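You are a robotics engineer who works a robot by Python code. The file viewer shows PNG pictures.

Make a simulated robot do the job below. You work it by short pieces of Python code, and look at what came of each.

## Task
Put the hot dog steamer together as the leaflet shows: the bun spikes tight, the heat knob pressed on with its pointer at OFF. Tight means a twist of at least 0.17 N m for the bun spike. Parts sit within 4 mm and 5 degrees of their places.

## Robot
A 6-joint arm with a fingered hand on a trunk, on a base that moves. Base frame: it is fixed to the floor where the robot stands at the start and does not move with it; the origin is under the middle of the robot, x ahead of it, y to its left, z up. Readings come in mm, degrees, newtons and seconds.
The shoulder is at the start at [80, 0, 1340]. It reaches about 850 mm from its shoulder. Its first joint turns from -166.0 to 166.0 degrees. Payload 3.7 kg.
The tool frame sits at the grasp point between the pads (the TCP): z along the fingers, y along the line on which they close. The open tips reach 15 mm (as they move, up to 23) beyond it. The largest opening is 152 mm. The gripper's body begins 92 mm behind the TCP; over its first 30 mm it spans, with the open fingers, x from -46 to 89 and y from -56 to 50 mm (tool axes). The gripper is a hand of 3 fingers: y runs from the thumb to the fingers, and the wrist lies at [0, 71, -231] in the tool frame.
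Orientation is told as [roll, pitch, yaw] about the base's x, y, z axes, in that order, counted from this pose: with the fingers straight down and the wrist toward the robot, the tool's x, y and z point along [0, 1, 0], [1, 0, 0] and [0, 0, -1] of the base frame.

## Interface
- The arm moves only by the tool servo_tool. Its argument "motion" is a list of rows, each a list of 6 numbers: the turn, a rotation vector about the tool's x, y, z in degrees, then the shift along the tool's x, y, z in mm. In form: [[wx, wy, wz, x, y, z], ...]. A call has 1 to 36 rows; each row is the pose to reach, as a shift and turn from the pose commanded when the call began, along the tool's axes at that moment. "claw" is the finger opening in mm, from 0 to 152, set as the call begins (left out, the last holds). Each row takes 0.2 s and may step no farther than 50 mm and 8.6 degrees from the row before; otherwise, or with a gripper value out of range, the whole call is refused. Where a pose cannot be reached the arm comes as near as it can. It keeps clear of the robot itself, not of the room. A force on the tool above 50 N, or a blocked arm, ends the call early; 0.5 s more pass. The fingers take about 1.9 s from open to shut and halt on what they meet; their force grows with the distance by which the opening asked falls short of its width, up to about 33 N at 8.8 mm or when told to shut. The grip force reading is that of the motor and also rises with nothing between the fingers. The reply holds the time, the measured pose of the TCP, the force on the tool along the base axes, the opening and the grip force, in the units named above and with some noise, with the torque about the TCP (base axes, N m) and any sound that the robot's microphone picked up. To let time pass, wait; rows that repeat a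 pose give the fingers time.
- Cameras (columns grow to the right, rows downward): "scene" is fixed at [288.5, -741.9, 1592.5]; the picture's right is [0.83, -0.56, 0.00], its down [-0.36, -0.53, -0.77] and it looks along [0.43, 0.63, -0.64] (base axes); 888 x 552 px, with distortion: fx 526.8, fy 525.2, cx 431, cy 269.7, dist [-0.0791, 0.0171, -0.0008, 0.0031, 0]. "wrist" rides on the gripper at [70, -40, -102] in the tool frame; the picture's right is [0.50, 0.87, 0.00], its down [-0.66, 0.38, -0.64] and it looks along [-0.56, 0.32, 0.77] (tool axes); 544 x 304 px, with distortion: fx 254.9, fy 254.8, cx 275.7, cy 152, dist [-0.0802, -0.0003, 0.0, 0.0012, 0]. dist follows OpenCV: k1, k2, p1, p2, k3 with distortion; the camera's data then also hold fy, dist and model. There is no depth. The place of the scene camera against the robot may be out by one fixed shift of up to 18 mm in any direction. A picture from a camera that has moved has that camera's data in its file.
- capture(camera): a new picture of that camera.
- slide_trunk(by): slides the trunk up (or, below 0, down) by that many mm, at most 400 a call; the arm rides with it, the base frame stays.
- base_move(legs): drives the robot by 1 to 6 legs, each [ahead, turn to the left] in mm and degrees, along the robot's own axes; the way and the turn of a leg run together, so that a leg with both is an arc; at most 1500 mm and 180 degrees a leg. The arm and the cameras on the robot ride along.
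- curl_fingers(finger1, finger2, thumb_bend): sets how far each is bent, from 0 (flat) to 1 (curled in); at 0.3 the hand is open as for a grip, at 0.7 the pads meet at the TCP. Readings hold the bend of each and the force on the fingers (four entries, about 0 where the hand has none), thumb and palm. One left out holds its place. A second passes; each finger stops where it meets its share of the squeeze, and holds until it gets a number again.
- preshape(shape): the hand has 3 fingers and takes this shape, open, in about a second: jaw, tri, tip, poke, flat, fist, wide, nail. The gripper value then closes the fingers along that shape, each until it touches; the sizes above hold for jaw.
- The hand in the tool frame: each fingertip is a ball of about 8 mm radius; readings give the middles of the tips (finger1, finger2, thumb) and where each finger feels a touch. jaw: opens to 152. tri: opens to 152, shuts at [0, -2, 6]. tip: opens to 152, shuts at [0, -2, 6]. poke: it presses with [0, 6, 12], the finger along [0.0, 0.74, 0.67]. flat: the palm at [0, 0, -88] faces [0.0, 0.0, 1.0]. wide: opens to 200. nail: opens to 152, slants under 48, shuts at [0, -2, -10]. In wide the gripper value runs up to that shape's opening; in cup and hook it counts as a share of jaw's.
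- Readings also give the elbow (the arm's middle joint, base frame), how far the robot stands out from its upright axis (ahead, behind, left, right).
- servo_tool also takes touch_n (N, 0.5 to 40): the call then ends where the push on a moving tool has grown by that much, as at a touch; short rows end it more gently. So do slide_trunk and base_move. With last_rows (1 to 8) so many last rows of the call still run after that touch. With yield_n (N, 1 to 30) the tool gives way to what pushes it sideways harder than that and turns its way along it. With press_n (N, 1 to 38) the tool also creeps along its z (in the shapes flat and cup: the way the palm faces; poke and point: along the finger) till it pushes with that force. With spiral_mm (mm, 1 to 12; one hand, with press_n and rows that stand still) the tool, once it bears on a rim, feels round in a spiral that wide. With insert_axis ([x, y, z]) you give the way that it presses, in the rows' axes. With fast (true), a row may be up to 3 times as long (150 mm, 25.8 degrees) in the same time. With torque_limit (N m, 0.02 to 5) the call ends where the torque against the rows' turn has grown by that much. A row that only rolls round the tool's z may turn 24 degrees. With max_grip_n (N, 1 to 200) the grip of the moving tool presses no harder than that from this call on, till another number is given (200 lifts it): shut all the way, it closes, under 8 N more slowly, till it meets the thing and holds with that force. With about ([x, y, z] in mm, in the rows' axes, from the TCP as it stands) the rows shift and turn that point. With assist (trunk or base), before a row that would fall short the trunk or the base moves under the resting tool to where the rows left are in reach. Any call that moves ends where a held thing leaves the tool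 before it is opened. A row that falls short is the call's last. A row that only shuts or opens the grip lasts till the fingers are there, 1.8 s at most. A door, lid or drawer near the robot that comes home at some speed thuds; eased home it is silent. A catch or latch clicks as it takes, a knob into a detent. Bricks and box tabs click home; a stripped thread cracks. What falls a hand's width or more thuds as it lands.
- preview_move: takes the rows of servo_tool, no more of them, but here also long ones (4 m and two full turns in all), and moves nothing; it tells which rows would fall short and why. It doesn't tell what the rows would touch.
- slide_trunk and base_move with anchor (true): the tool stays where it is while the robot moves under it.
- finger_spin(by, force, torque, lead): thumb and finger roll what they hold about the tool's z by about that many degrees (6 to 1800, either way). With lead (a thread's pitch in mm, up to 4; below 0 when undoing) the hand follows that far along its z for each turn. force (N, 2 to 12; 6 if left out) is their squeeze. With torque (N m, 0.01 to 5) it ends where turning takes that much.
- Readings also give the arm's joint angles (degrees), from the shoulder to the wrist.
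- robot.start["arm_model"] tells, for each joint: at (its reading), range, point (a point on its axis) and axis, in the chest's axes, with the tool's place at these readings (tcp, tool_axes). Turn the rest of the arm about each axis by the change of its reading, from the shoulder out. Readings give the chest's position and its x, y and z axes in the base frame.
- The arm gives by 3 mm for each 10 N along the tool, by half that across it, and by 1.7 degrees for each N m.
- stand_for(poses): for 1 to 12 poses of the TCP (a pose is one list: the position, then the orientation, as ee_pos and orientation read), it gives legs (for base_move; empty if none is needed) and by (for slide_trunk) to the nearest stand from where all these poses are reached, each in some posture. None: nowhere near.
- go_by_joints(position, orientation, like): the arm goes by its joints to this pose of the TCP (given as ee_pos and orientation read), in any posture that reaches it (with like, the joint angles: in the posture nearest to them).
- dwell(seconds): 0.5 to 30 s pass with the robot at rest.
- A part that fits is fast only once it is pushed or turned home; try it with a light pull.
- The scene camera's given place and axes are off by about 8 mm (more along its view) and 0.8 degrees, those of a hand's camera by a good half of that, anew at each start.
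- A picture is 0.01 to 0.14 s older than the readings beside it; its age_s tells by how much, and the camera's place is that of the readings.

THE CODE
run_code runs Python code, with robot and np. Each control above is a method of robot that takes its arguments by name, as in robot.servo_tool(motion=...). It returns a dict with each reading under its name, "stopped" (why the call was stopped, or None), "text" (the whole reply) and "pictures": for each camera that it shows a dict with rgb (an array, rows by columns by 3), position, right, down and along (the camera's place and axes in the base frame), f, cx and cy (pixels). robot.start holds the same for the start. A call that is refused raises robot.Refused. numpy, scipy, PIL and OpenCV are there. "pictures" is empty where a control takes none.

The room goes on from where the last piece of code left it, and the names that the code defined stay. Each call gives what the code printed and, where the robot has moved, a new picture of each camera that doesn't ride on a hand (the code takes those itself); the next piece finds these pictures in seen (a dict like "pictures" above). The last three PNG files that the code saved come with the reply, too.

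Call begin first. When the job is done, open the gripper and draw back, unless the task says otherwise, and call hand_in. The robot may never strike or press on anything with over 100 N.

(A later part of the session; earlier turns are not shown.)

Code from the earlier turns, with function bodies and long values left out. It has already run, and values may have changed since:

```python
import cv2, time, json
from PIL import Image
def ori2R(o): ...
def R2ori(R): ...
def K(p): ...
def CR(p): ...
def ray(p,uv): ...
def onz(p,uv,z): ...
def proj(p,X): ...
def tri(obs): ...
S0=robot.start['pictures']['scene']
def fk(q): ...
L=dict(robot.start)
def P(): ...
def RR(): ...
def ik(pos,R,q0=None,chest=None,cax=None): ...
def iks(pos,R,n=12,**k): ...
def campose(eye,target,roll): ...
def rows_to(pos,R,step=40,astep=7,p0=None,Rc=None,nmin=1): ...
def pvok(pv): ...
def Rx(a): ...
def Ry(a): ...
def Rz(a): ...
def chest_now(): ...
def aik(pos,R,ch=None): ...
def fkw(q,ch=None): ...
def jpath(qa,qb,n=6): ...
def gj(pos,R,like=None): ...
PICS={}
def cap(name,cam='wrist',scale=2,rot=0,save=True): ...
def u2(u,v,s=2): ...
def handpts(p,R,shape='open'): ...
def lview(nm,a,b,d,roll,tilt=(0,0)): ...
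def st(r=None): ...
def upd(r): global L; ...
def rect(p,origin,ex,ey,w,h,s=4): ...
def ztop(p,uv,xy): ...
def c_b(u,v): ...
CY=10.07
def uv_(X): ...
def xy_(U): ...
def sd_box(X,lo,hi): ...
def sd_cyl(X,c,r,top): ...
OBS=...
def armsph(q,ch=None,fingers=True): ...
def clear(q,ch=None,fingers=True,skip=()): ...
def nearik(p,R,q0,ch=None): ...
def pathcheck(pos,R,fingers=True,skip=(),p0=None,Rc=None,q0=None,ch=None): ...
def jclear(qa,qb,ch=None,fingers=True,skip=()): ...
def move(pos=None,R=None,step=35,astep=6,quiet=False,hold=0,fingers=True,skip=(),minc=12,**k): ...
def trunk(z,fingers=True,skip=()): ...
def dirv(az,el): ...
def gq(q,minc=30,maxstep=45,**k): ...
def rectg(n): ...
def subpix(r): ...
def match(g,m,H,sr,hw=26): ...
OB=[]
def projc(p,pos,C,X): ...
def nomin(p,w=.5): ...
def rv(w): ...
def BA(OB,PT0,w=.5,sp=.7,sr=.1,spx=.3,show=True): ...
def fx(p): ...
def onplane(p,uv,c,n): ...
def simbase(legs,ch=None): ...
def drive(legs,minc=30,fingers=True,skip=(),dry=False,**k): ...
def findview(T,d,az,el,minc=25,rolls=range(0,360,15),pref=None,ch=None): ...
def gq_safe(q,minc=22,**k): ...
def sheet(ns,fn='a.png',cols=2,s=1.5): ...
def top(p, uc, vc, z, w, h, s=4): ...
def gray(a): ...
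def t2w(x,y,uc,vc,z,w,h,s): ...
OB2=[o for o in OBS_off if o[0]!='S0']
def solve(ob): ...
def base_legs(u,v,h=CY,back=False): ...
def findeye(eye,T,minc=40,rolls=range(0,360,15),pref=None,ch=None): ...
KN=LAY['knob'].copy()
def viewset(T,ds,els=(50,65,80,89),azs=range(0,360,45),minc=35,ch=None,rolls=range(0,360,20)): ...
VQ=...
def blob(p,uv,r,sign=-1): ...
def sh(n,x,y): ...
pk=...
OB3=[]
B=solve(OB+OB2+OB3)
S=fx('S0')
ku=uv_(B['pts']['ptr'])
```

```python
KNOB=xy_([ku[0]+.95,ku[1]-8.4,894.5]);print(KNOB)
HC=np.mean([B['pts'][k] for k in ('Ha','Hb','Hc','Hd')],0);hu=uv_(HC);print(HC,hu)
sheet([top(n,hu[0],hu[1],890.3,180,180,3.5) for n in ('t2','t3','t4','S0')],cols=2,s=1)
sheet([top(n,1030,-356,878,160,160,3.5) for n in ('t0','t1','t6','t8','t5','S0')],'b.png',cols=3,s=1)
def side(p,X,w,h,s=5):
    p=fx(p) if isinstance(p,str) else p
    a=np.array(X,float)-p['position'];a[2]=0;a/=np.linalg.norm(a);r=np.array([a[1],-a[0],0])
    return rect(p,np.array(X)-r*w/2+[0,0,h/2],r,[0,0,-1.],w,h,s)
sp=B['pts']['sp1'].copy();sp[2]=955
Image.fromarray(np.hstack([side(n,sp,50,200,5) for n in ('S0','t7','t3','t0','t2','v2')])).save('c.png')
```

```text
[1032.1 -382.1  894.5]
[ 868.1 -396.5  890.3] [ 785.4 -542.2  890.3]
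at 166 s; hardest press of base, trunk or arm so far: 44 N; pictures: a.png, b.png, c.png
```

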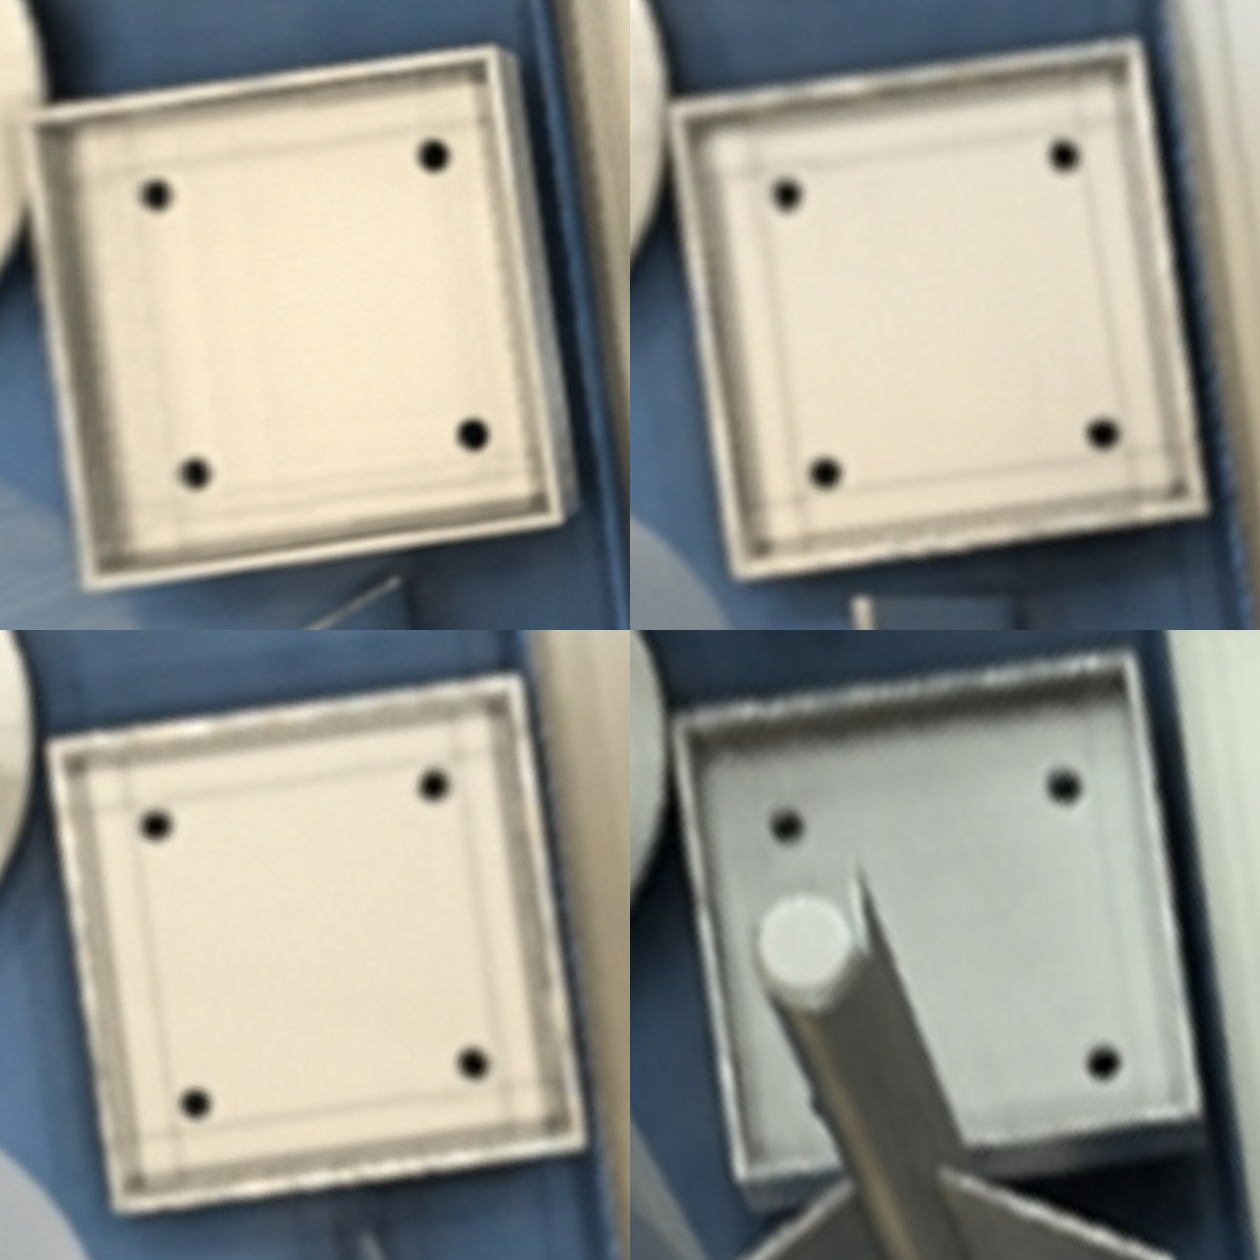

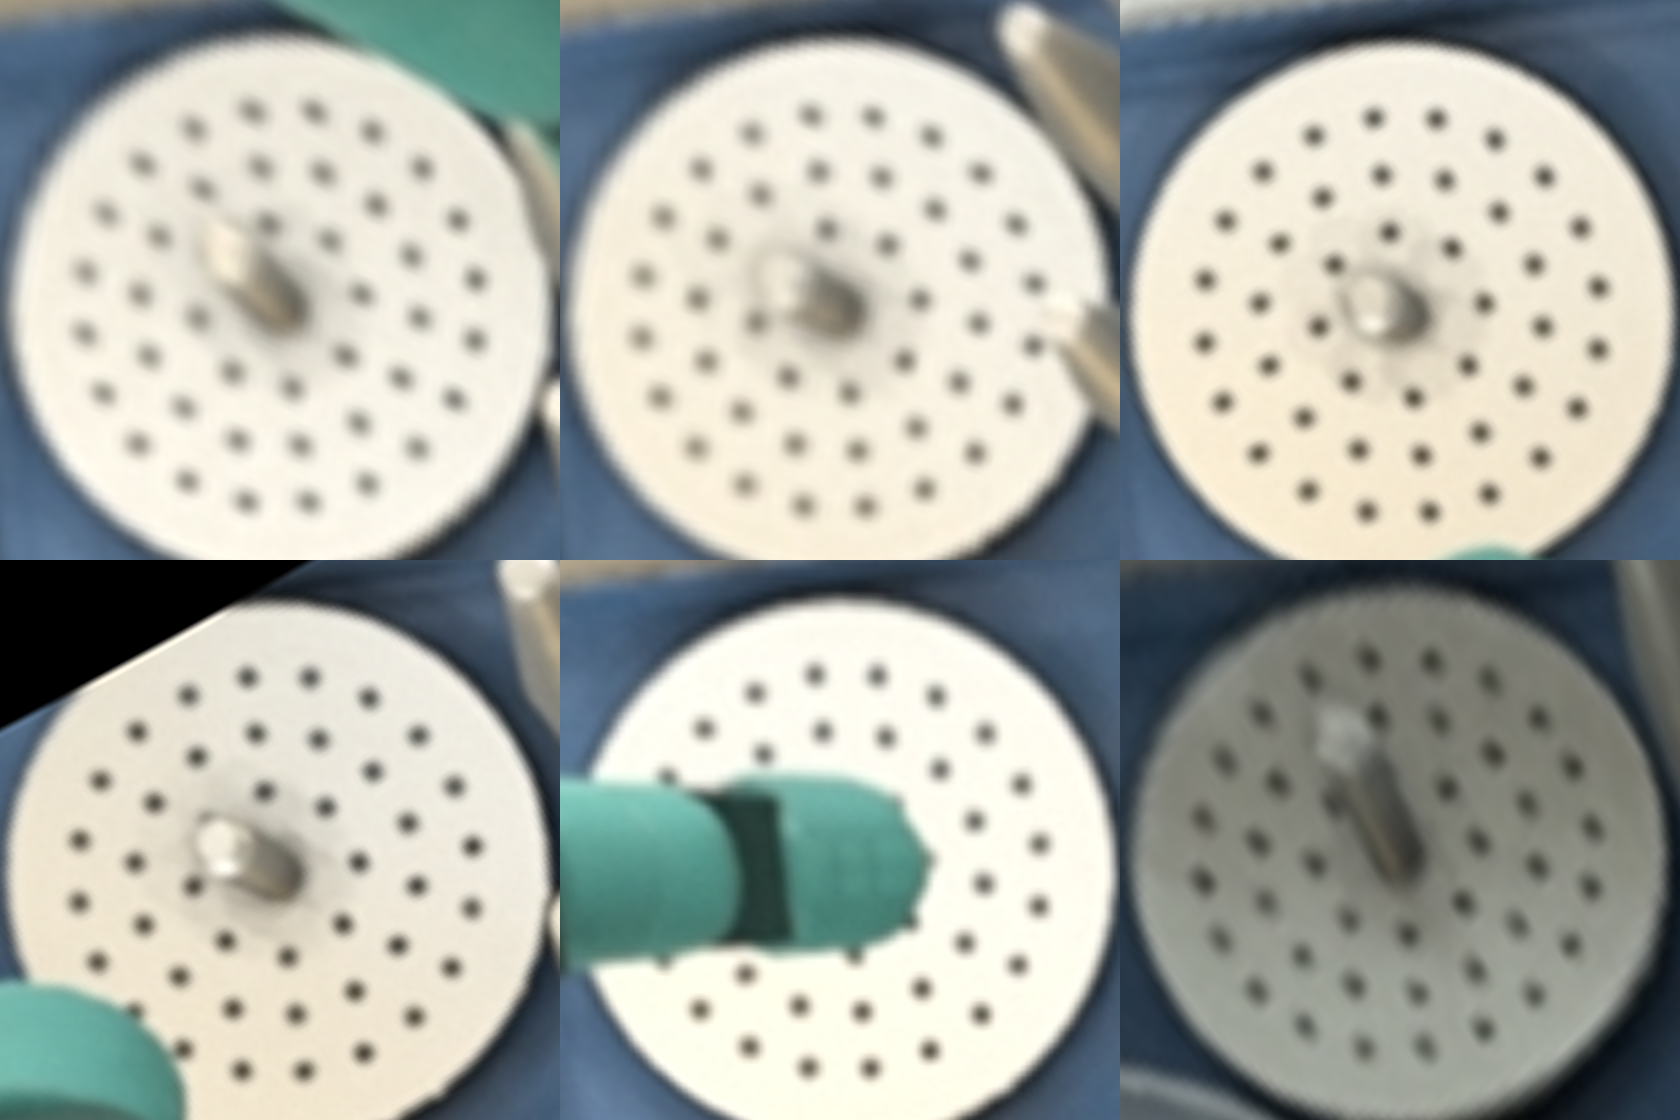

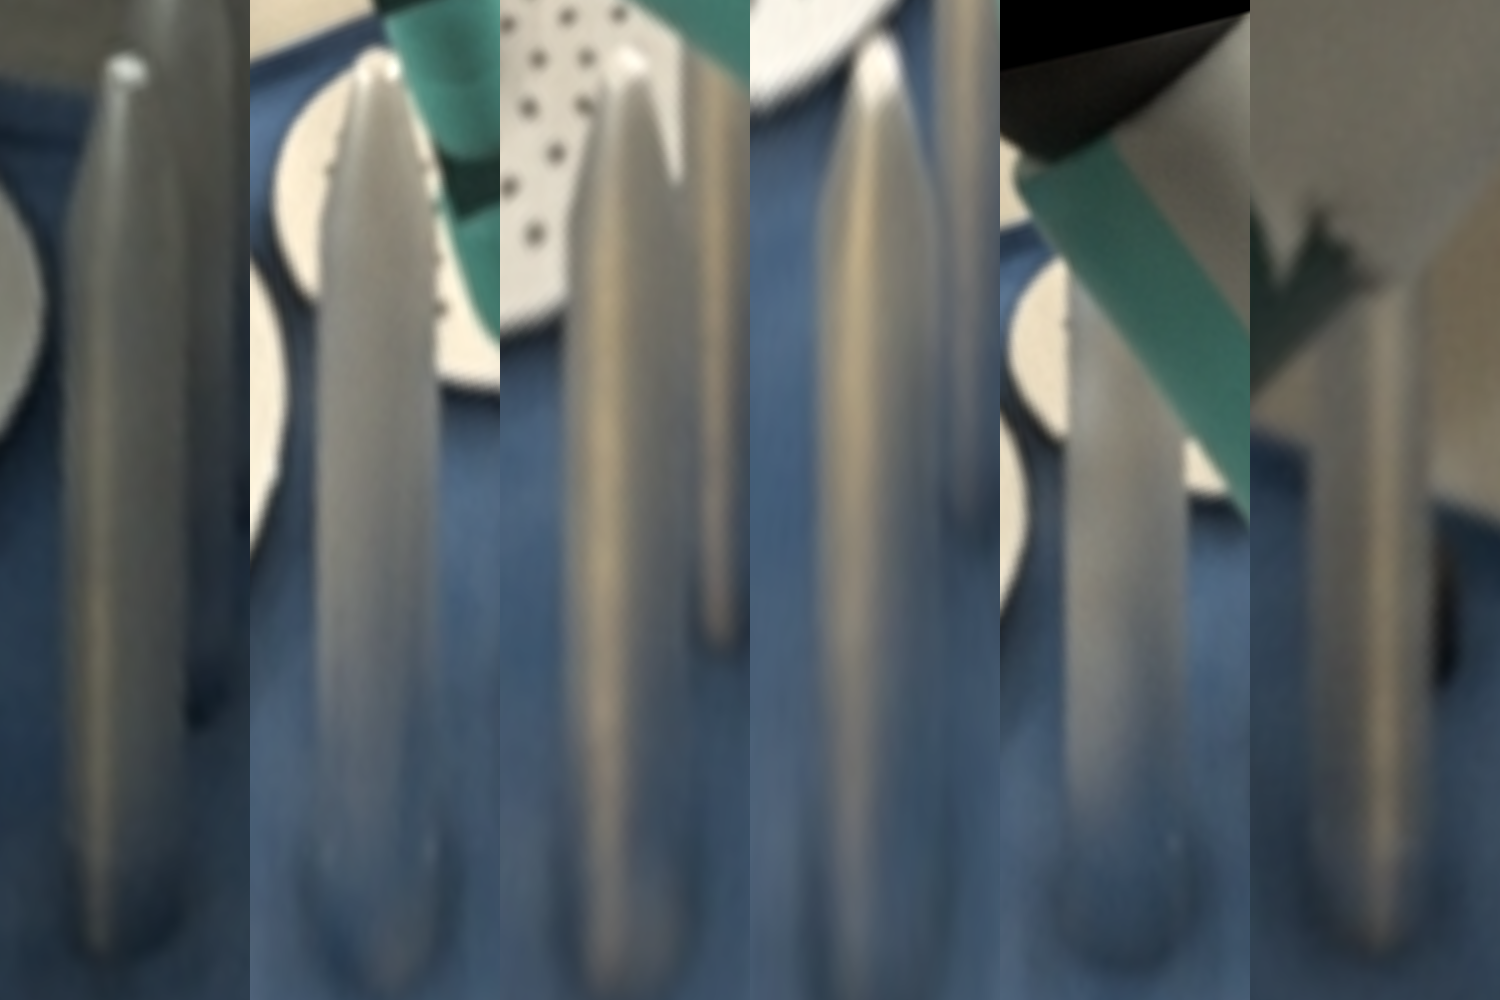

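```python
for k in ('sp1','sp2','sp3','sp4'): OBS[k]=('c',B['pts'][k][:2],12,1041)
gq([21.4,54.7,0,60,69.6,-87.7,51.8])
p=xy_([880,-640,1200]);R=ori2R([0,0,220]);q=aik(p,R)[0];print(q,jclear(L['joint angles'],q[1]))
gq(q[1])
def grip(w,n=1,**k):
    r=upd(robot.servo_tool(motion=[[0]*6]*n,claw=w,**k));return r
def crop(p,X,hw,hh,s):
    p=fx(p) if isinstance(p,str) else p
    u,v=proj(p,X);M=np.array([[1/s,0,u-hw+.5/s-.5],[0,1/s,v-hh+.5/s-.5]])
    return cv2.warpAffine(p['rgb'],M,(int(2*hw*s),int(2*hh*s)),flags=cv2.INTER_CUBIC|cv2.WARP_INVERSE_MAP)
def scap(name):
    p=robot.capture(camera='scene')['pictures']['scene'];p['tcp']=P();p['R']=RR();PICS[name]=p;return p
ims=[];ws=[]
for shp in ('jaw','tip','nail'):
    if shp!='jaw': upd(robot.preshape(shape=shp))
    r=grip(45);print(shp,r['finger_gap'],r['fingertips'],r['bend']);scap('h');cap('hw'+shp,save=False);ims.append(crop('h',P()+[0,0,70],80,90,3.5))
sheet(ims,cols=3,s=1);sheet(['hwjaw','hwtip','hwnail'],'b.png',s=1.5)
```

```text
t 166.9 pos [1081.5, -393.5, 1282.5] ori [60.7, 6.6, -68.2] F [-1.1, 1.1, -0.5] T [0.01, -0.01, -0.02] gap 152.1 g 0.1 q [21.4, 54.9, 0.0, 59.8, 69.6, -87.6, 51.6] STOP: None
(np.float64(21.88144008266609), array([ 19. ,  57. ,   0. ,  65.4,  29.1, -93.1, 140.3])) (108, 'finger', 'wall')
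t 169.9 pos [978.3, -475.7, 1200.3] ori [-0.2, -0.2, -140.1] F [0.9, 0.5, 0.1] T [-0.02, -0.02, 0.0] gap 152.1 g 0.0 q [19.0, 57.5, 0.0, 64.7, 29.1, -93.1, 140.4] STOP: None
jaw 40.5 [[19.3, 10.8, 3.4], [-19.3, 11.0, 4.6], [0.5, -27.1, 4.6]] [0.63, 0.63, 0.59]
tip 44.4 [[25.0, 13.9, 5.9], [-25.4, 14.0, 5.6], [0.2, -32.3, 6.4]] [0.59, 0.59, 0.57]
nail 46.3 [[25.6, 15.5, -9.7], [-25.4, 14.8, -9.5], [-0.5, -30.5, -10.3]] [0.63, 0.63, 0.49]
at 179 s; hardest press of base, trunk or arm so far: 44 N; pictures: scene, a.png, b.png
```

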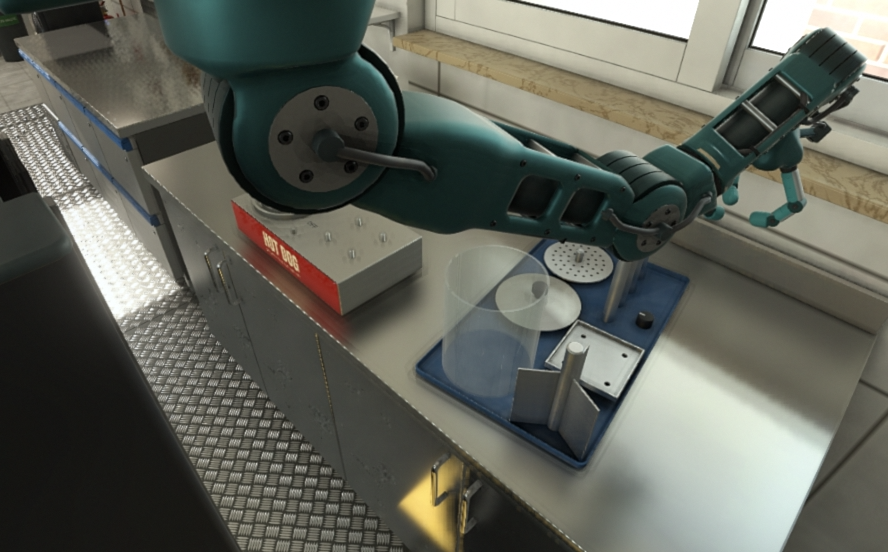

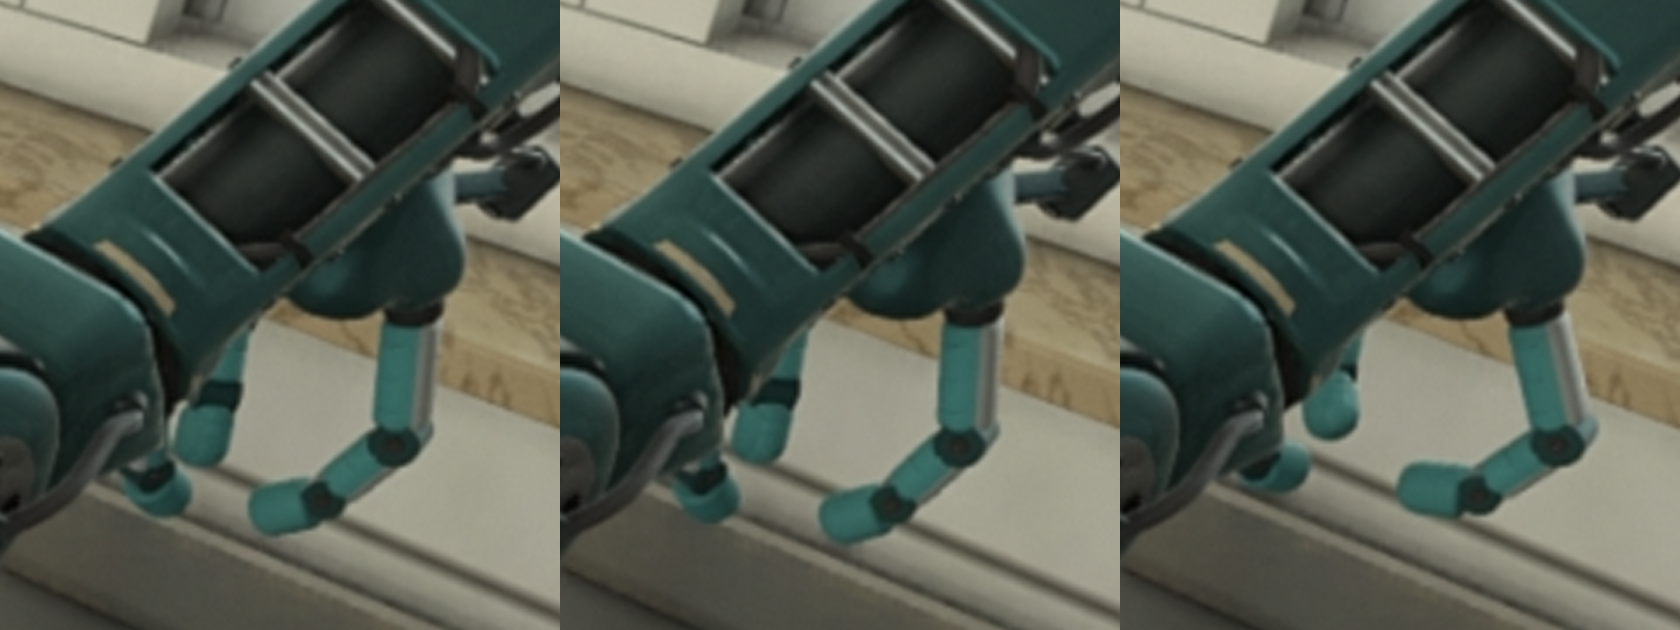

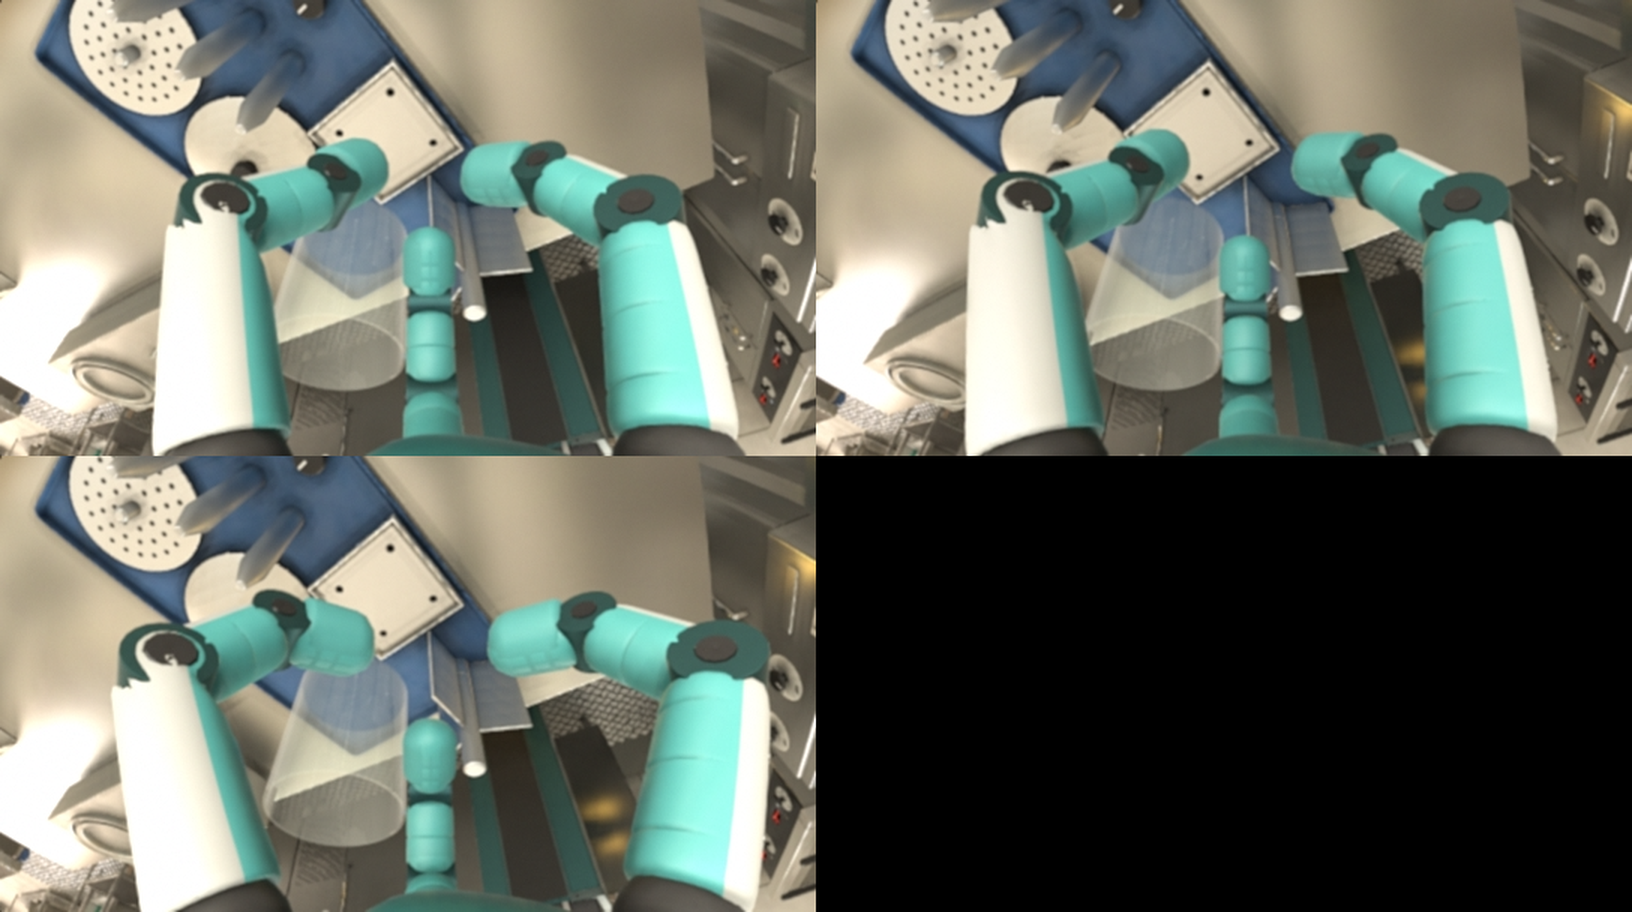

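```python
p=fx('h');c0=proj(p,P()+[0,0,70]);Rn=RR();e1=np.array([np.cos(np.radians(30)),.5,0]);nrm=Rn@np.array([-.5,np.cos(np.radians(30)),0])
for nm,pts in (('tip',[(413,315),(400,447),(332,508),(283,522)]),('nail',[(415,315),(438,443),(358,495),(303,490)])):
    for x,y in pts:
        X=Rn.T@(onplane(p,c0+[(x+.5)/3.5-.5-80,(y+.5)/3.5-.5-90],P(),nrm)-P());print(nm,'r',(X@e1).round(1),'z',X[2].round(1))
for n,pts in (('hwtip',[(1462-816,200),(1370-816,150)]),('t1',[(728,192),(697,103)])):
    p=fx(n);Rn=PICS[n]['R'];nrm=Rn@np.array([-.5,np.cos(np.radians(30)),0])
    for xy in pts:
        X=Rn.T@(onplane(p,u2(*xy,1.5),PICS[n]['tcp']-nrm*9,nrm)-PICS[n]['tcp']);print(n,'r',(X@e1).round(1),'z',X[2].round(1))
upd(robot.preshape(shape='tip'));print(L['finger_gap'])
for w in (60,36,24,10,0):
    r=grip(w,3);print(w,r['finger_gap'],r['fingertips'],r['grasp_force'])
```

```text
tip r 41.8 z -87.1
tip r 56.9 z -36.8
tip r 44.5 z -2.8
tip r 30.4 z 10.9
nail r 42.4 z -87.3
nail r 68.0 z -43.7
nail r 51.0 z -12.0
nail r 32.2 z -5.4
hwtip r 57.5 z -45.1
hwtip r 46.2 z -13.1
t1 r 70.5 z -50.5
t1 r 81.7 z -19.2
146.6
60 60.2 [[31.7, 19.2, 5.7], [-32.9, 19.9, 6.6], [0.2, -38.5, 6.0]] 0.1
36 34.6 [[22.2, 13.1, 6.0], [-22.6, 13.1, 6.4], [-0.3, -25.7, 5.6]] 0.0
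24 23.6 [[16.9, 9.5, 6.1], [-16.3, 9.3, 5.6], [-0.1, -19.2, 6.3]] 0.1
10 9.9 [[9.9, 5.5, 5.6], [-10.0, 5.8, 4.9], [0.7, -12.6, 6.1]] 0.0
0 0.0 [[4.0, 3.3, 5.3], [-4.8, 2.5, 4.8], [-0.4, -6.0, 5.9]] 33.2
at 188 s; hardest press of base, trunk or arm so far: 44 N; pictures: scene
```

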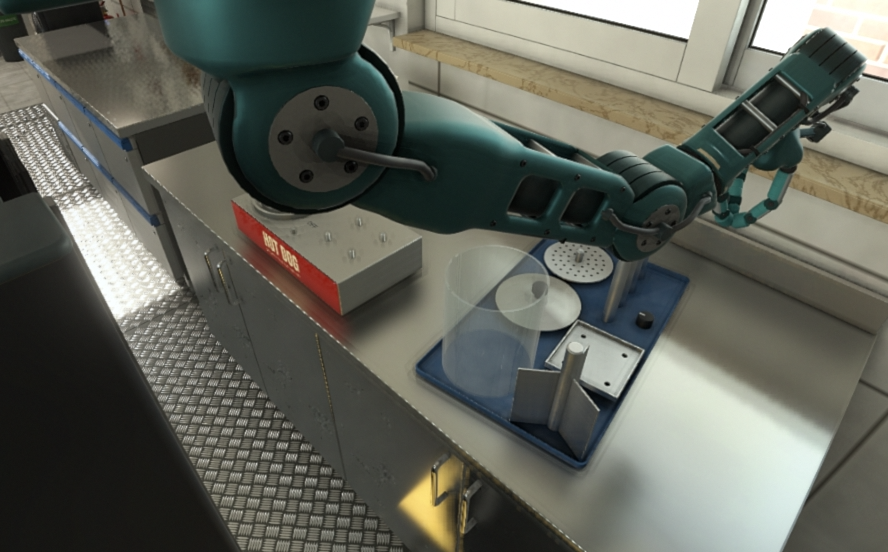

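```python
r=grip(44,2)
sheet([top(n,950,-560,880,130,130,4) for n in ('t2','t4','t5','t6','t8','S0')],cols=3,s=1)
Image.fromarray(np.hstack([side(n,KNOB-[0,0,10],60,70,8) for n in ('S0','t2','t7')])).save('b.png')
```

```text
at 189 s; hardest press of base, trunk or arm so far: 44 N; pictures: scene, a.png, b.png
```

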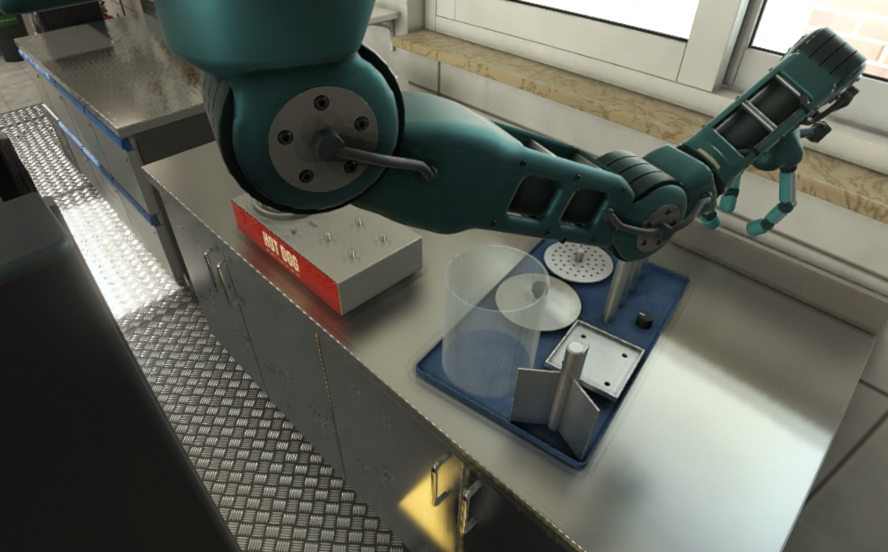

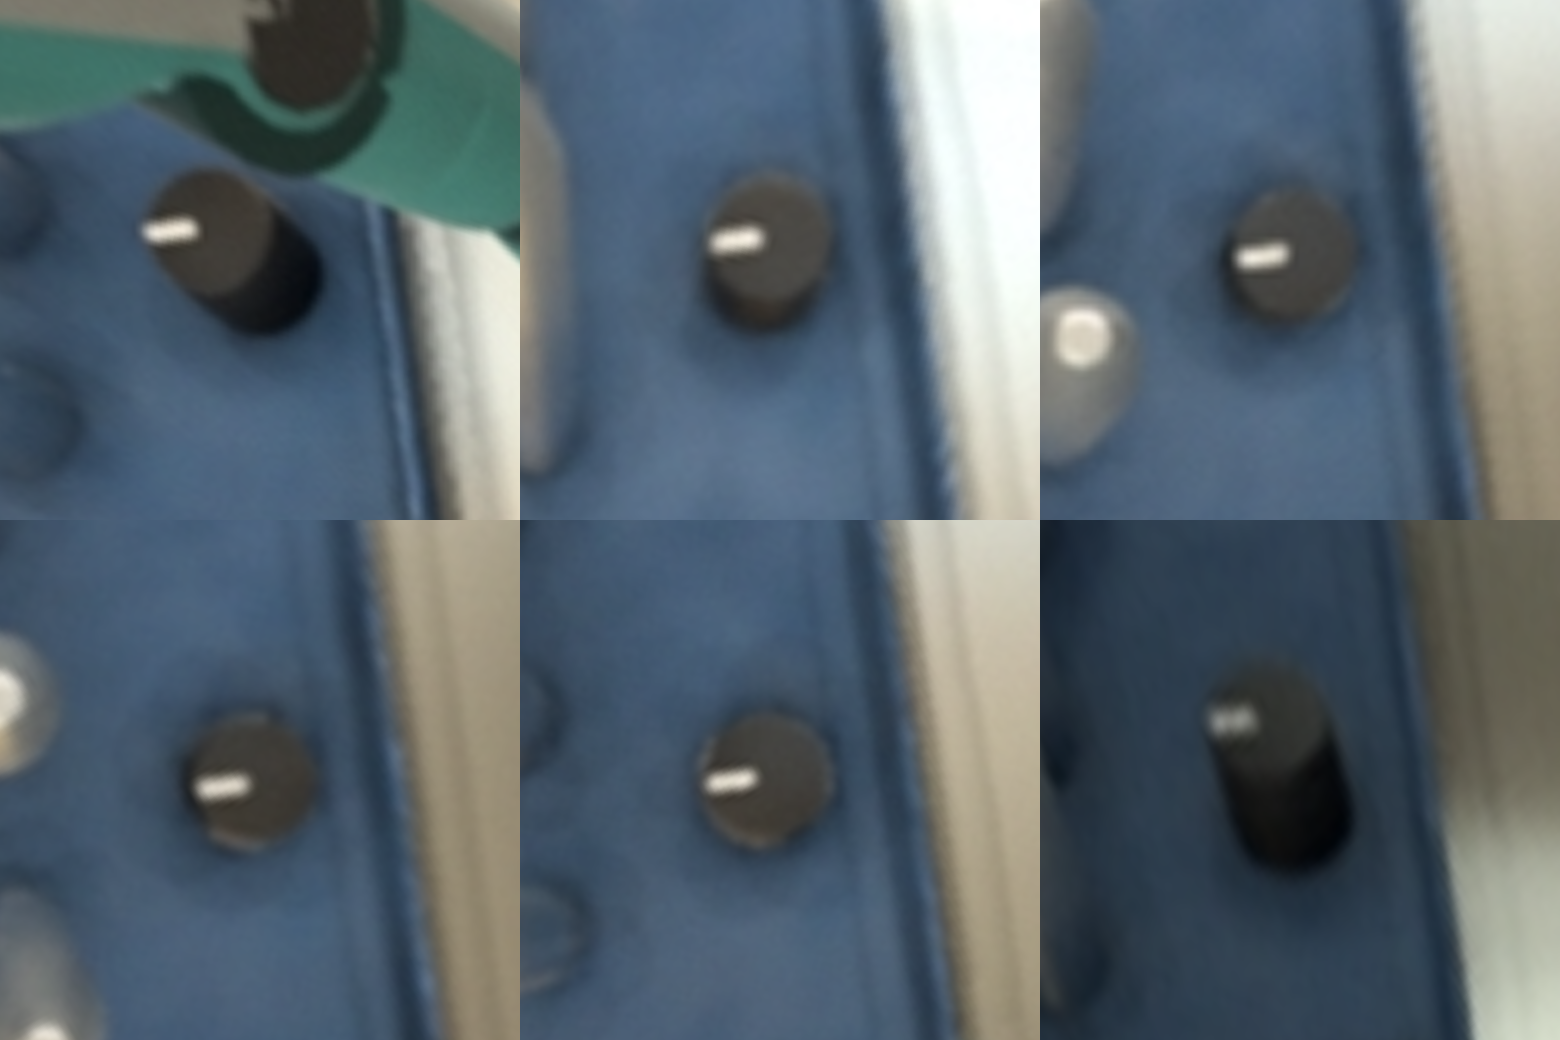

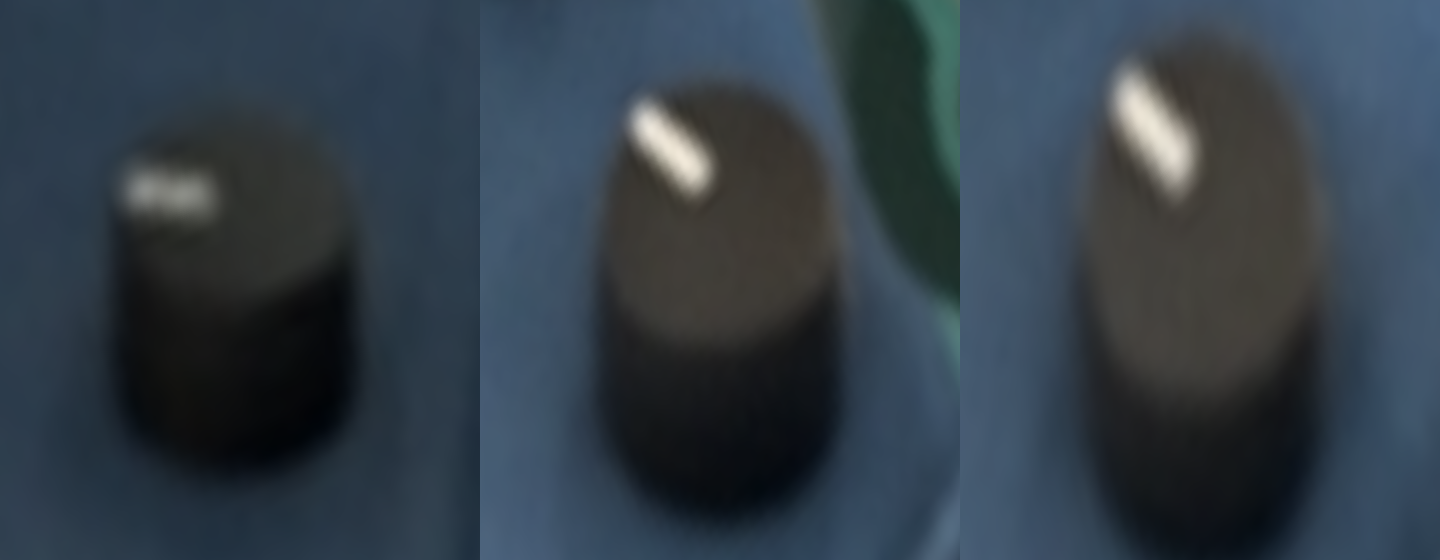

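```python
OPEN=[44]
def armsph(q,ch=None,fingers=True,pose=None):
    p,R,pts=fkw(q,ch);sh_,el,f0,wr=pts[1],pts[3],pts[4],pts[5];S_=[]
    for a,b,r0,r1,nm in ((sh_,el,70,68,'upper'),(f0,wr,64,56,'fore')):
        for t in np.linspace(0,1,8): S_.append((a+(b-a)*t,r0+(r1-r0)*t,nm))
    loc=[([0,0,-112],36,'palm'),([0,8,-140],38,'neck'),([0,28,-172],43,'neck'),([0,50,-203],52,'neck'),([72,-42,-108],24,'cam'),([50,-29,-125],14,'cam')]
    w=OPEN[0];rt=w/2+8;rk=np.interp(w,[0,45,152,200],[50,57,71,82]);rd=np.interp(w,[0,45,152,200],[27,45,82,103])
    for a in (30,150,270):
        e=np.array([np.cos(np.radians(a)),np.sin(np.radians(a)),0]);z=np.array([0,0,1.])
        loc.append((e*32-z*108,22,'palm'))
        if fingers: loc+=[(e*42-z*90,11,'finger'),(e*(42+rk)/2-z*66,11,'finger'),(e*rk-z*43,12,'finger'),(e*(rk+rd)/2-z*27,10,'finger'),(e*rd-z*11,10,'finger'),(e*rt+z*6,9,'tip')]
    return S_+[(p+R@np.array(a,float),r,n) for a,r,n in loc]
def grip(w,n=2,**k):
    OPEN[0]=max(w,20);return upd(robot.servo_tool(motion=[[0]*6]*n,claw=w,**k))
# refine glass / divider / lid from the fitted cameras
gl=onz(S,c_b(243,607),873);gt=ztop(S,c_b(272,308),gl[:2]);print('glass',gl,gt,uv_(gl))
dv,e=tri([(S,c_b(546,553)),(fx('t3'),sh('t3',646,665)),(fx('r2'),u2(747,47))]);print('div',dv,uv_(dv),e)
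lk,e=tri([(S,c_b(420,342)),(fx('t1'),sh('',461,154)),(fx('t5'),sh('',603,1260)),(fx('t6'),sh('',1311,1311)),(fx('t0'),u2(492,213))]);print('lid',lk,uv_(lk),e)
OBS['glass']=('c',gt[:2],83,1077);OBS['div']=('c',dv[:2],72,1015);OBS['divp']=('c',dv[:2],13,dv[2]+1);OBS['lid']=('c',lk[:2],85,895);OBS['lidk']=('c',lk[:2],15,lk[2]+1)
OBS['drip']=('c',HC[:2],88,901);OBS['counter']=('b',[485,-910,0],[1400,2000,872])
def tiltR(yaw,tilt,taz):
    # hand's top leans by tilt toward world azimuth taz
    return rv(np.array([-np.sin(np.radians(taz)),np.cos(np.radians(taz)),0])*tilt)@ori2R([0,0,yaw])
def clears(q,ch=None,skip=()):
    S_=armsph(q,ch);X=np.array([s[0] for s in S_]);r=np.array([s[1] for s in S_]);out=[]
    for n,o in OBS.items():
        if n in skip: continue
        d=(sd_box(X,o[1],o[2]) if o[0]=='b' else sd_cyl(X,*o[1:]))-r;i=d.argmin();out.append((round(float(d[i])),S_[i][2],n))
    return sorted(out)[:4]
def chuv(u,v,z,h=CY): x=xy_([u,v,0]);return (x[0],x[1],z,h)
res=[]
G=KNOB.copy();G[2]=886.5
for yaw in (215,222,230,238):
  for tilt in (4,7,10):
    for taz in (190,210,230):
      R=tiltR(yaw,tilt,taz);p=G-R[:,2]*6
      for z in range(1200,1400,20):
        ch=chuv(235,-496,z);m,q=aik(p,R,ch)[0]
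        if m>3 and q[3]>26:
            c=clears(q,ch,skip=('counter',));res.append((tilt,-c[0][0],yaw,taz,z,q,c))
for t in (4,7,10):
    for r in sorted([r for r in res if r[0]==t],key=lambda r:r[1])[:5]: print(r)
```

```text
glass [ 719.  -285.9  873. ] [ 717.6 -284.5 1073.5] [ 657.9 -407.2  873. ]
div [ 722.  -447.  1057.5] [ 632.7 -566.3 1057.5] [0.9, 0.7, 0.5]
lid [ 897.1 -221.1  919.8] [ 844.6 -374.5  919.8] [0.3, 0.3, 0.9, 0.7, 0.6]
(4, -17, 230, 230, 1280, array([ 11.6,  61.9,   0. ,  28.7,  36.9, -64.8, 120.1]), [(17, 'finger', 'sp2'), (18, 'palm', 'sp1'), (21, 'finger', 'drip'), (21, 'fore', 'divp')])
(4, -12, 222, 210, 1300, array([ 10.5,  57.2,   0. ,  34.5,  32. , -60.2, 129. ]), [(12, 'finger', 'sp1'), (12, 'fore', 'divp'), (18, 'palm', 'sp2'), (23, 'finger', 'drip')])
(4, -12, 222, 210, 1320, array([ 10.5,  59.1,   0. ,  26. ,  34.3, -54.6, 124.7]), [(12, 'finger', 'sp1'), (18, 'palm', 'sp2'), (23, 'finger', 'drip'), (28, 'finger', 'sp3')])
(4, -12, 222, 230, 1300, array([ 10.9,  59.1,   0. ,  30.3,  33.7, -59.3, 127.7]), [(12, 'finger', 'sp1'), (19, 'fore', 'divp'), (20, 'palm', 'sp2'), (24, 'finger', 'drip')])
(4, -12, 230, 210, 1280, array([ 11.2,  59.8,   0. ,  33.3,  35.3, -65.9, 121.6]), [(12, 'upper', 'divp'), (14, 'palm', 'sp2'), (16, 'palm', 'sp1'), (21, 'finger', 'drip')])
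(7, -17, 230, 230, 1300, array([ 12.5,  59.5,   0. ,  28.4,  41.1, -62. , 116.2]), [(17, 'finger', 'sp2'), (18, 'fore', 'divp'), (19, 'finger', 'drip'), (22, 'palm', 'sp1')])
(7, -15, 222, 230, 1320, array([ 11.9,  57.2,   0. ,  29. ,  38.5, -55.8, 123.2]), [(15, 'finger', 'sp1'), (18, 'fore', 'divp'), (23, 'finger', 'drip'), (24, 'palm', 'sp2')])
(7, -15, 230, 210, 1320, array([ 11.8,  57.6,   0. ,  28.2,  40.3, -58.5, 114.2]), [(15, 'finger', 'sp2'), (18, 'finger', 'drip'), (18, 'palm', 'sp1'), (20, 'fore', 'divp')])
(7, -13, 222, 210, 1340, array([ 11.1,  56. ,   0. ,  27.3,  38.2, -51.6, 120.7]), [(13, 'finger', 'sp1'), (20, 'palm', 'sp2'), (21, 'finger', 'drip'), (23, 'fore', 'divp')])
(7, -12, 230, 190, 1320, array([ 10.9,  55.5,   0. ,  33.3,  36.8, -59.4, 116.8]), [(12, 'fore', 'divp'), (12, 'palm', 'sp2'), (14, 'palm', 'sp1'), (18, 'finger', 'drip')])
(10, -14, 230, 210, 1340, array([ 12.4,  55. ,   0. ,  28.3,  44.4, -55.3, 109.5]), [(14, 'finger', 'sp2'), (16, 'finger', 'drip'), (17, 'fore', 'divp'), (20, 'palm', 'sp1')])
(10, -10, 222, 190, 1360, array([ 10.4,  50.8,   0. ,  33.1,  37.5, -48.4, 119.3]), [(10, 'palm', 'sp1'), (11, 'fore', 'divp'), (16, 'palm', 'sp2'), (18, 'finger', 'drip')])
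(10, -9, 215, 230, 1340, array([ 12.1,  53.1,   0. ,  32.5,  39. , -50.4, 128.1]), [(9, 'fore', 'divp'), (10, 'finger', 'sp1'), (24, 'finger', 'drip'), (31, 'palm', 'sp2')])
(10, -8, 215, 210, 1360, array([ 11.1,  50.8,   0. ,  32.7,  37.8, -46. , 126.2]), [(8, 'finger', 'sp1'), (11, 'fore', 'divp'), (23, 'finger', 'drip'), (26, 'palm', 'sp2')])
(10, -8, 238, 230, 1280, array([ 14. ,  59.1,   0. ,  32.5,  45.5, -69.1, 109.4]), [(8, 'fore', 'divp'), (9, 'finger', 'sp2'), (16, 'finger', 'drip'), (23, 'fore', 'div')])
at 189 s; hardest press of base, trunk or arm so far: 44 N; pictures: none, as the robot has not moved
```

```python
for vb in (-620,-680):
  res=[]
  for yaw in (222,226,230):
    for tilt in (0,3,6):
      for taz in (210,240,270) if tilt else (0,):
        R=tiltR(yaw,tilt,taz);p=G-R[:,2]*6
        for z in range(1140,1380,20):
          ch=chuv(235,vb,z);m,q=aik(p,R,ch)[0]
          if m>3 and q[3]>28:
            c=clears(q,ch,skip=('counter','drip'));res.append((tilt,-min(x[0]*(1 if x[1] in('finger','palm','tip','neck') else .6) for x in c),yaw,taz,z,q,c))
  print(vb)
  for t in (0,3,6):
    for r in sorted([r for r in res if r[0]==t],key=lambda r:r[1])[:3]: print(r)
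```

```text
-620
(0, -12, 226, 0, 1280, array([ -2.2,  60.5,   0. ,  32.9,  24.1, -60.8, 140.6]), [(12, 'palm', 'sp1'), (14, 'palm', 'sp2'), (21, 'upper', 'divp'), (23, 'finger', 'sp3')])
(0, -12, 230, 0, 1280, array([ -1.8,  62.1,   0. ,  29.4,  27. , -61. , 135.1]), [(12, 'palm', 'sp2'), (14, 'palm', 'sp1'), (22, 'finger', 'sp3'), (30, 'upper', 'divp')])
(0, -10, 222, 0, 1300, array([ -2.6,  60.3,   0. ,  29. ,  22.5, -55.3, 143.4]), [(10, 'finger', 'sp1'), (16, 'palm', 'sp2'), (25, 'finger', 'sp3'), (35, 'fore', 'divp')])
(3, -16, 226, 240, 1300, array([ -1.3,  57.6,   0. ,  34.1,  27.8, -57.8, 137.8]), [(16, 'finger', 'sp1'), (18, 'palm', 'sp2'), (26, 'finger', 'sp3'), (27, 'upper', 'divp')])
(3, -16, 230, 240, 1300, array([ -0.9,  59.1,   0. ,  30.8,  30.7, -58.2, 132.2]), [(16, 'palm', 'sp2'), (18, 'palm', 'sp1'), (25, 'finger', 'sp3'), (34, 'fore', 'divp')])
(3, -15.6, 230, 270, 1280, array([ -0.6,  60.9,   0. ,  31.4,  30.5, -61.6, 134.1]), [(18, 'palm', 'sp2'), (20, 'palm', 'sp1'), (25, 'finger', 'sp3'), (26, 'upper', 'divp')])
(6, -19, 226, 270, 1300, array([  0.2,  59.6,   0. ,  29. ,  33. , -56.7, 134.9]), [(19, 'finger', 'sp1'), (24, 'finger', 'sp2'), (28, 'finger', 'sp3'), (39, 'fore', 'divp')])
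(6, -18, 230, 240, 1320, array([  0.1,  56.9,   0. ,  30.2,  35.3, -54.8, 128. ]), [(18, 'finger', 'sp2'), (22, 'finger', 'sp1'), (28, 'finger', 'sp3'), (35, 'fore', 'divp')])
(6, -16.8, 226, 240, 1320, array([ -0.3,  55.3,   0. ,  33.6,  32.2, -54.2, 134. ]), [(18, 'finger', 'sp1'), (22, 'finger', 'sp2'), (28, 'fore', 'divp'), (29, 'finger', 'sp3')])
-680
(0, -12, 226, 0, 1260, array([ -8.1,  62.6,   0. ,  32.6,  20.2, -60.2, 147.6]), [(12, 'palm', 'sp1'), (14, 'palm', 'sp2'), (23, 'finger', 'sp3'), (26, 'upper', 'divp')])
(0, -12, 230, 0, 1260, array([ -7.7,  64. ,   0. ,  29.6,  23.3, -60.3, 142.2]), [(12, 'palm', 'sp2'), (14, 'palm', 'sp1'), (22, 'finger', 'sp3'), (33, 'upper', 'divp')])
(0, -10, 222, 0, 1260, array([ -8.5,  61.6,   0. ,  34.9,  17.2, -60. , 152.9]), [(10, 'finger', 'sp1'), (16, 'palm', 'sp2'), (20, 'upper', 'divp'), (25, 'finger', 'sp3')])
(3, -17.4, 230, 270, 1260, array([ -6.5,  62.1,   0. ,  33. ,  26.5, -61.4, 141.6]), [(18, 'palm', 'sp2'), (20, 'palm', 'sp1'), (25, 'finger', 'sp3'), (29, 'upper', 'divp')])
(3, -16, 226, 240, 1280, array([ -7.3,  58.9,   0. ,  35.6,  23.3, -57.8, 145.6]), [(16, 'finger', 'sp1'), (18, 'palm', 'sp2'), (26, 'finger', 'sp3'), (29, 'upper', 'divp')])
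(3, -16, 226, 240, 1300, array([ -7.3,  59.9,   0. ,  28.9,  24.9, -52.6, 142.8]), [(16, 'finger', 'sp1'), (18, 'palm', 'sp2'), (26, 'finger', 'sp3'), (43, 'fore', 'divp')])
(6, -20, 230, 270, 1280, array([ -5.3,  61.3,   0. ,  29.6,  31.4, -57.4, 137.7]), [(20, 'finger', 'sp2'), (23, 'finger', 'sp1'), (27, 'finger', 'sp3'), (42, 'fore', 'div')])
(6, -19, 226, 270, 1280, array([ -5.8,  59.9,   0. ,  32.8,  28.2, -57.2, 143.5]), [(19, 'finger', 'sp1'), (24, 'finger', 'sp2'), (28, 'finger', 'sp3'), (35, 'fore', 'div')])
(6, -18, 226, 240, 1300, array([ -6.4,  55.8,   0. ,  36.9,  27. , -54.4, 142.8]), [(18, 'finger', 'sp1'), (22, 'finger', 'sp2'), (29, 'finger', 'sp3'), (31, 'fore', 'div')])
at 189 s; hardest press of base, trunk or arm so far: 44 N; pictures: none, as the robot has not moved
```

```python
def setq1(a,**k):
    q=np.array(L['joint angles']);q[0]=a;return gq(q,**k)
def relocate(u,v,h=CY,umid=115,**k):
    c=chest_now();cu=uv_(c[:3])
    if cu[0]>umid+15: drive([[-(cu[0]-umid),0]],**k)
    cu=uv_(chest_now()[:3]);ut=min(u,umid)
    back=v>cu[1]
    lg=base_legs(ut,v,h,back=back);drive(lg,**k)
    if u>ut+1:
        c=chest_now();d=xy_([u,v,0])[:2]-np.array(c[:2]);a=np.degrees(np.arctan2(d[1],d[0]))-c[3];a=float(np.clip(a,-5,5))
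        D=(u-uv_(c[:3])[0])/np.cos(np.radians(c[3]+a-CY))
        drive([[0,a],[D,0]] if abs(a)>1.5 else [[D,0]],**k)
qcp=np.array([-40,56.4,0,78.5,24.6,-101,152.7]);gq(qcp)
relocate(234,-660)
```

```text
t 192.7 pos [717.7, 26.8, 1246.0] ori [0.1, 0.4, -90.9] F [-0.4, 0.9, -0.7] T [-0.01, -0.01, 0.01] gap 45.0 g 0.0 q [-39.8, 56.4, 0.0, 78.9, 24.7, -101.1, 152.9] STOP: None
drive clear (190, 'upper', 'glass') umax 197 end [ 200.1 -468.8 1476.4   10. ] [ 115.  -496.6 1476.4]
t 194.6 pos [609.2, 7.4, 1246.1] ori [-0.1, -0.2, -90.8] F [-0.4, 0.5, -0.2] T [-0.04, 0.01, 0.02] gap 45.0 g 0.0 q [-39.9, 56.5, 0.0, 78.5, 24.5, -101.2, 152.8] STOP: None
   base [ 199.8 -468.  1475.8   10. ] [ 114.9 -495.7 1475.8]
drive clear (154, 'tip', 'glass') umax 115 end [ 228.6 -629.7 1475.8   10.1] [ 115.  -660.  1475.8]
t 203.7 pos [636.8, -150.6, 1246.2] ori [-0.1, -0.3, -90.5] F [-1.3, -0.9, 0.5] T [0.01, -0.03, 0.03] gap 45.0 g 0.0 q [-39.8, 56.5, 0.0, 78.6, 24.5, -101.3, 152.9] STOP: None
   base [ 228.4 -630.6 1475.3   10.3] [ 114.6 -660.8 1475.3]
drive clear (159, 'tip', 'glass') umax 234 end [ 345.9 -609.3 1475.3   10.3] [ 234.  -660.4 1475.3]
t 205.6 pos [754.9, -130.8, 1245.8] ori [-0.1, -0.3, -90.5] F [-0.4, -0.4, 0.7] T [-0.02, 0.01, 0.01] gap 45.0 g 0.0 q [-39.8, 56.5, 0.0, 78.5, 24.6, -101.3, 152.9] STOP: None
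   base [ 345.3 -608.1 1475.5   10.2] [ 233.7 -659.1 1475.5]
at 206 s; hardest press of base, trunk or arm so far: 44 N; pictures: scene
```

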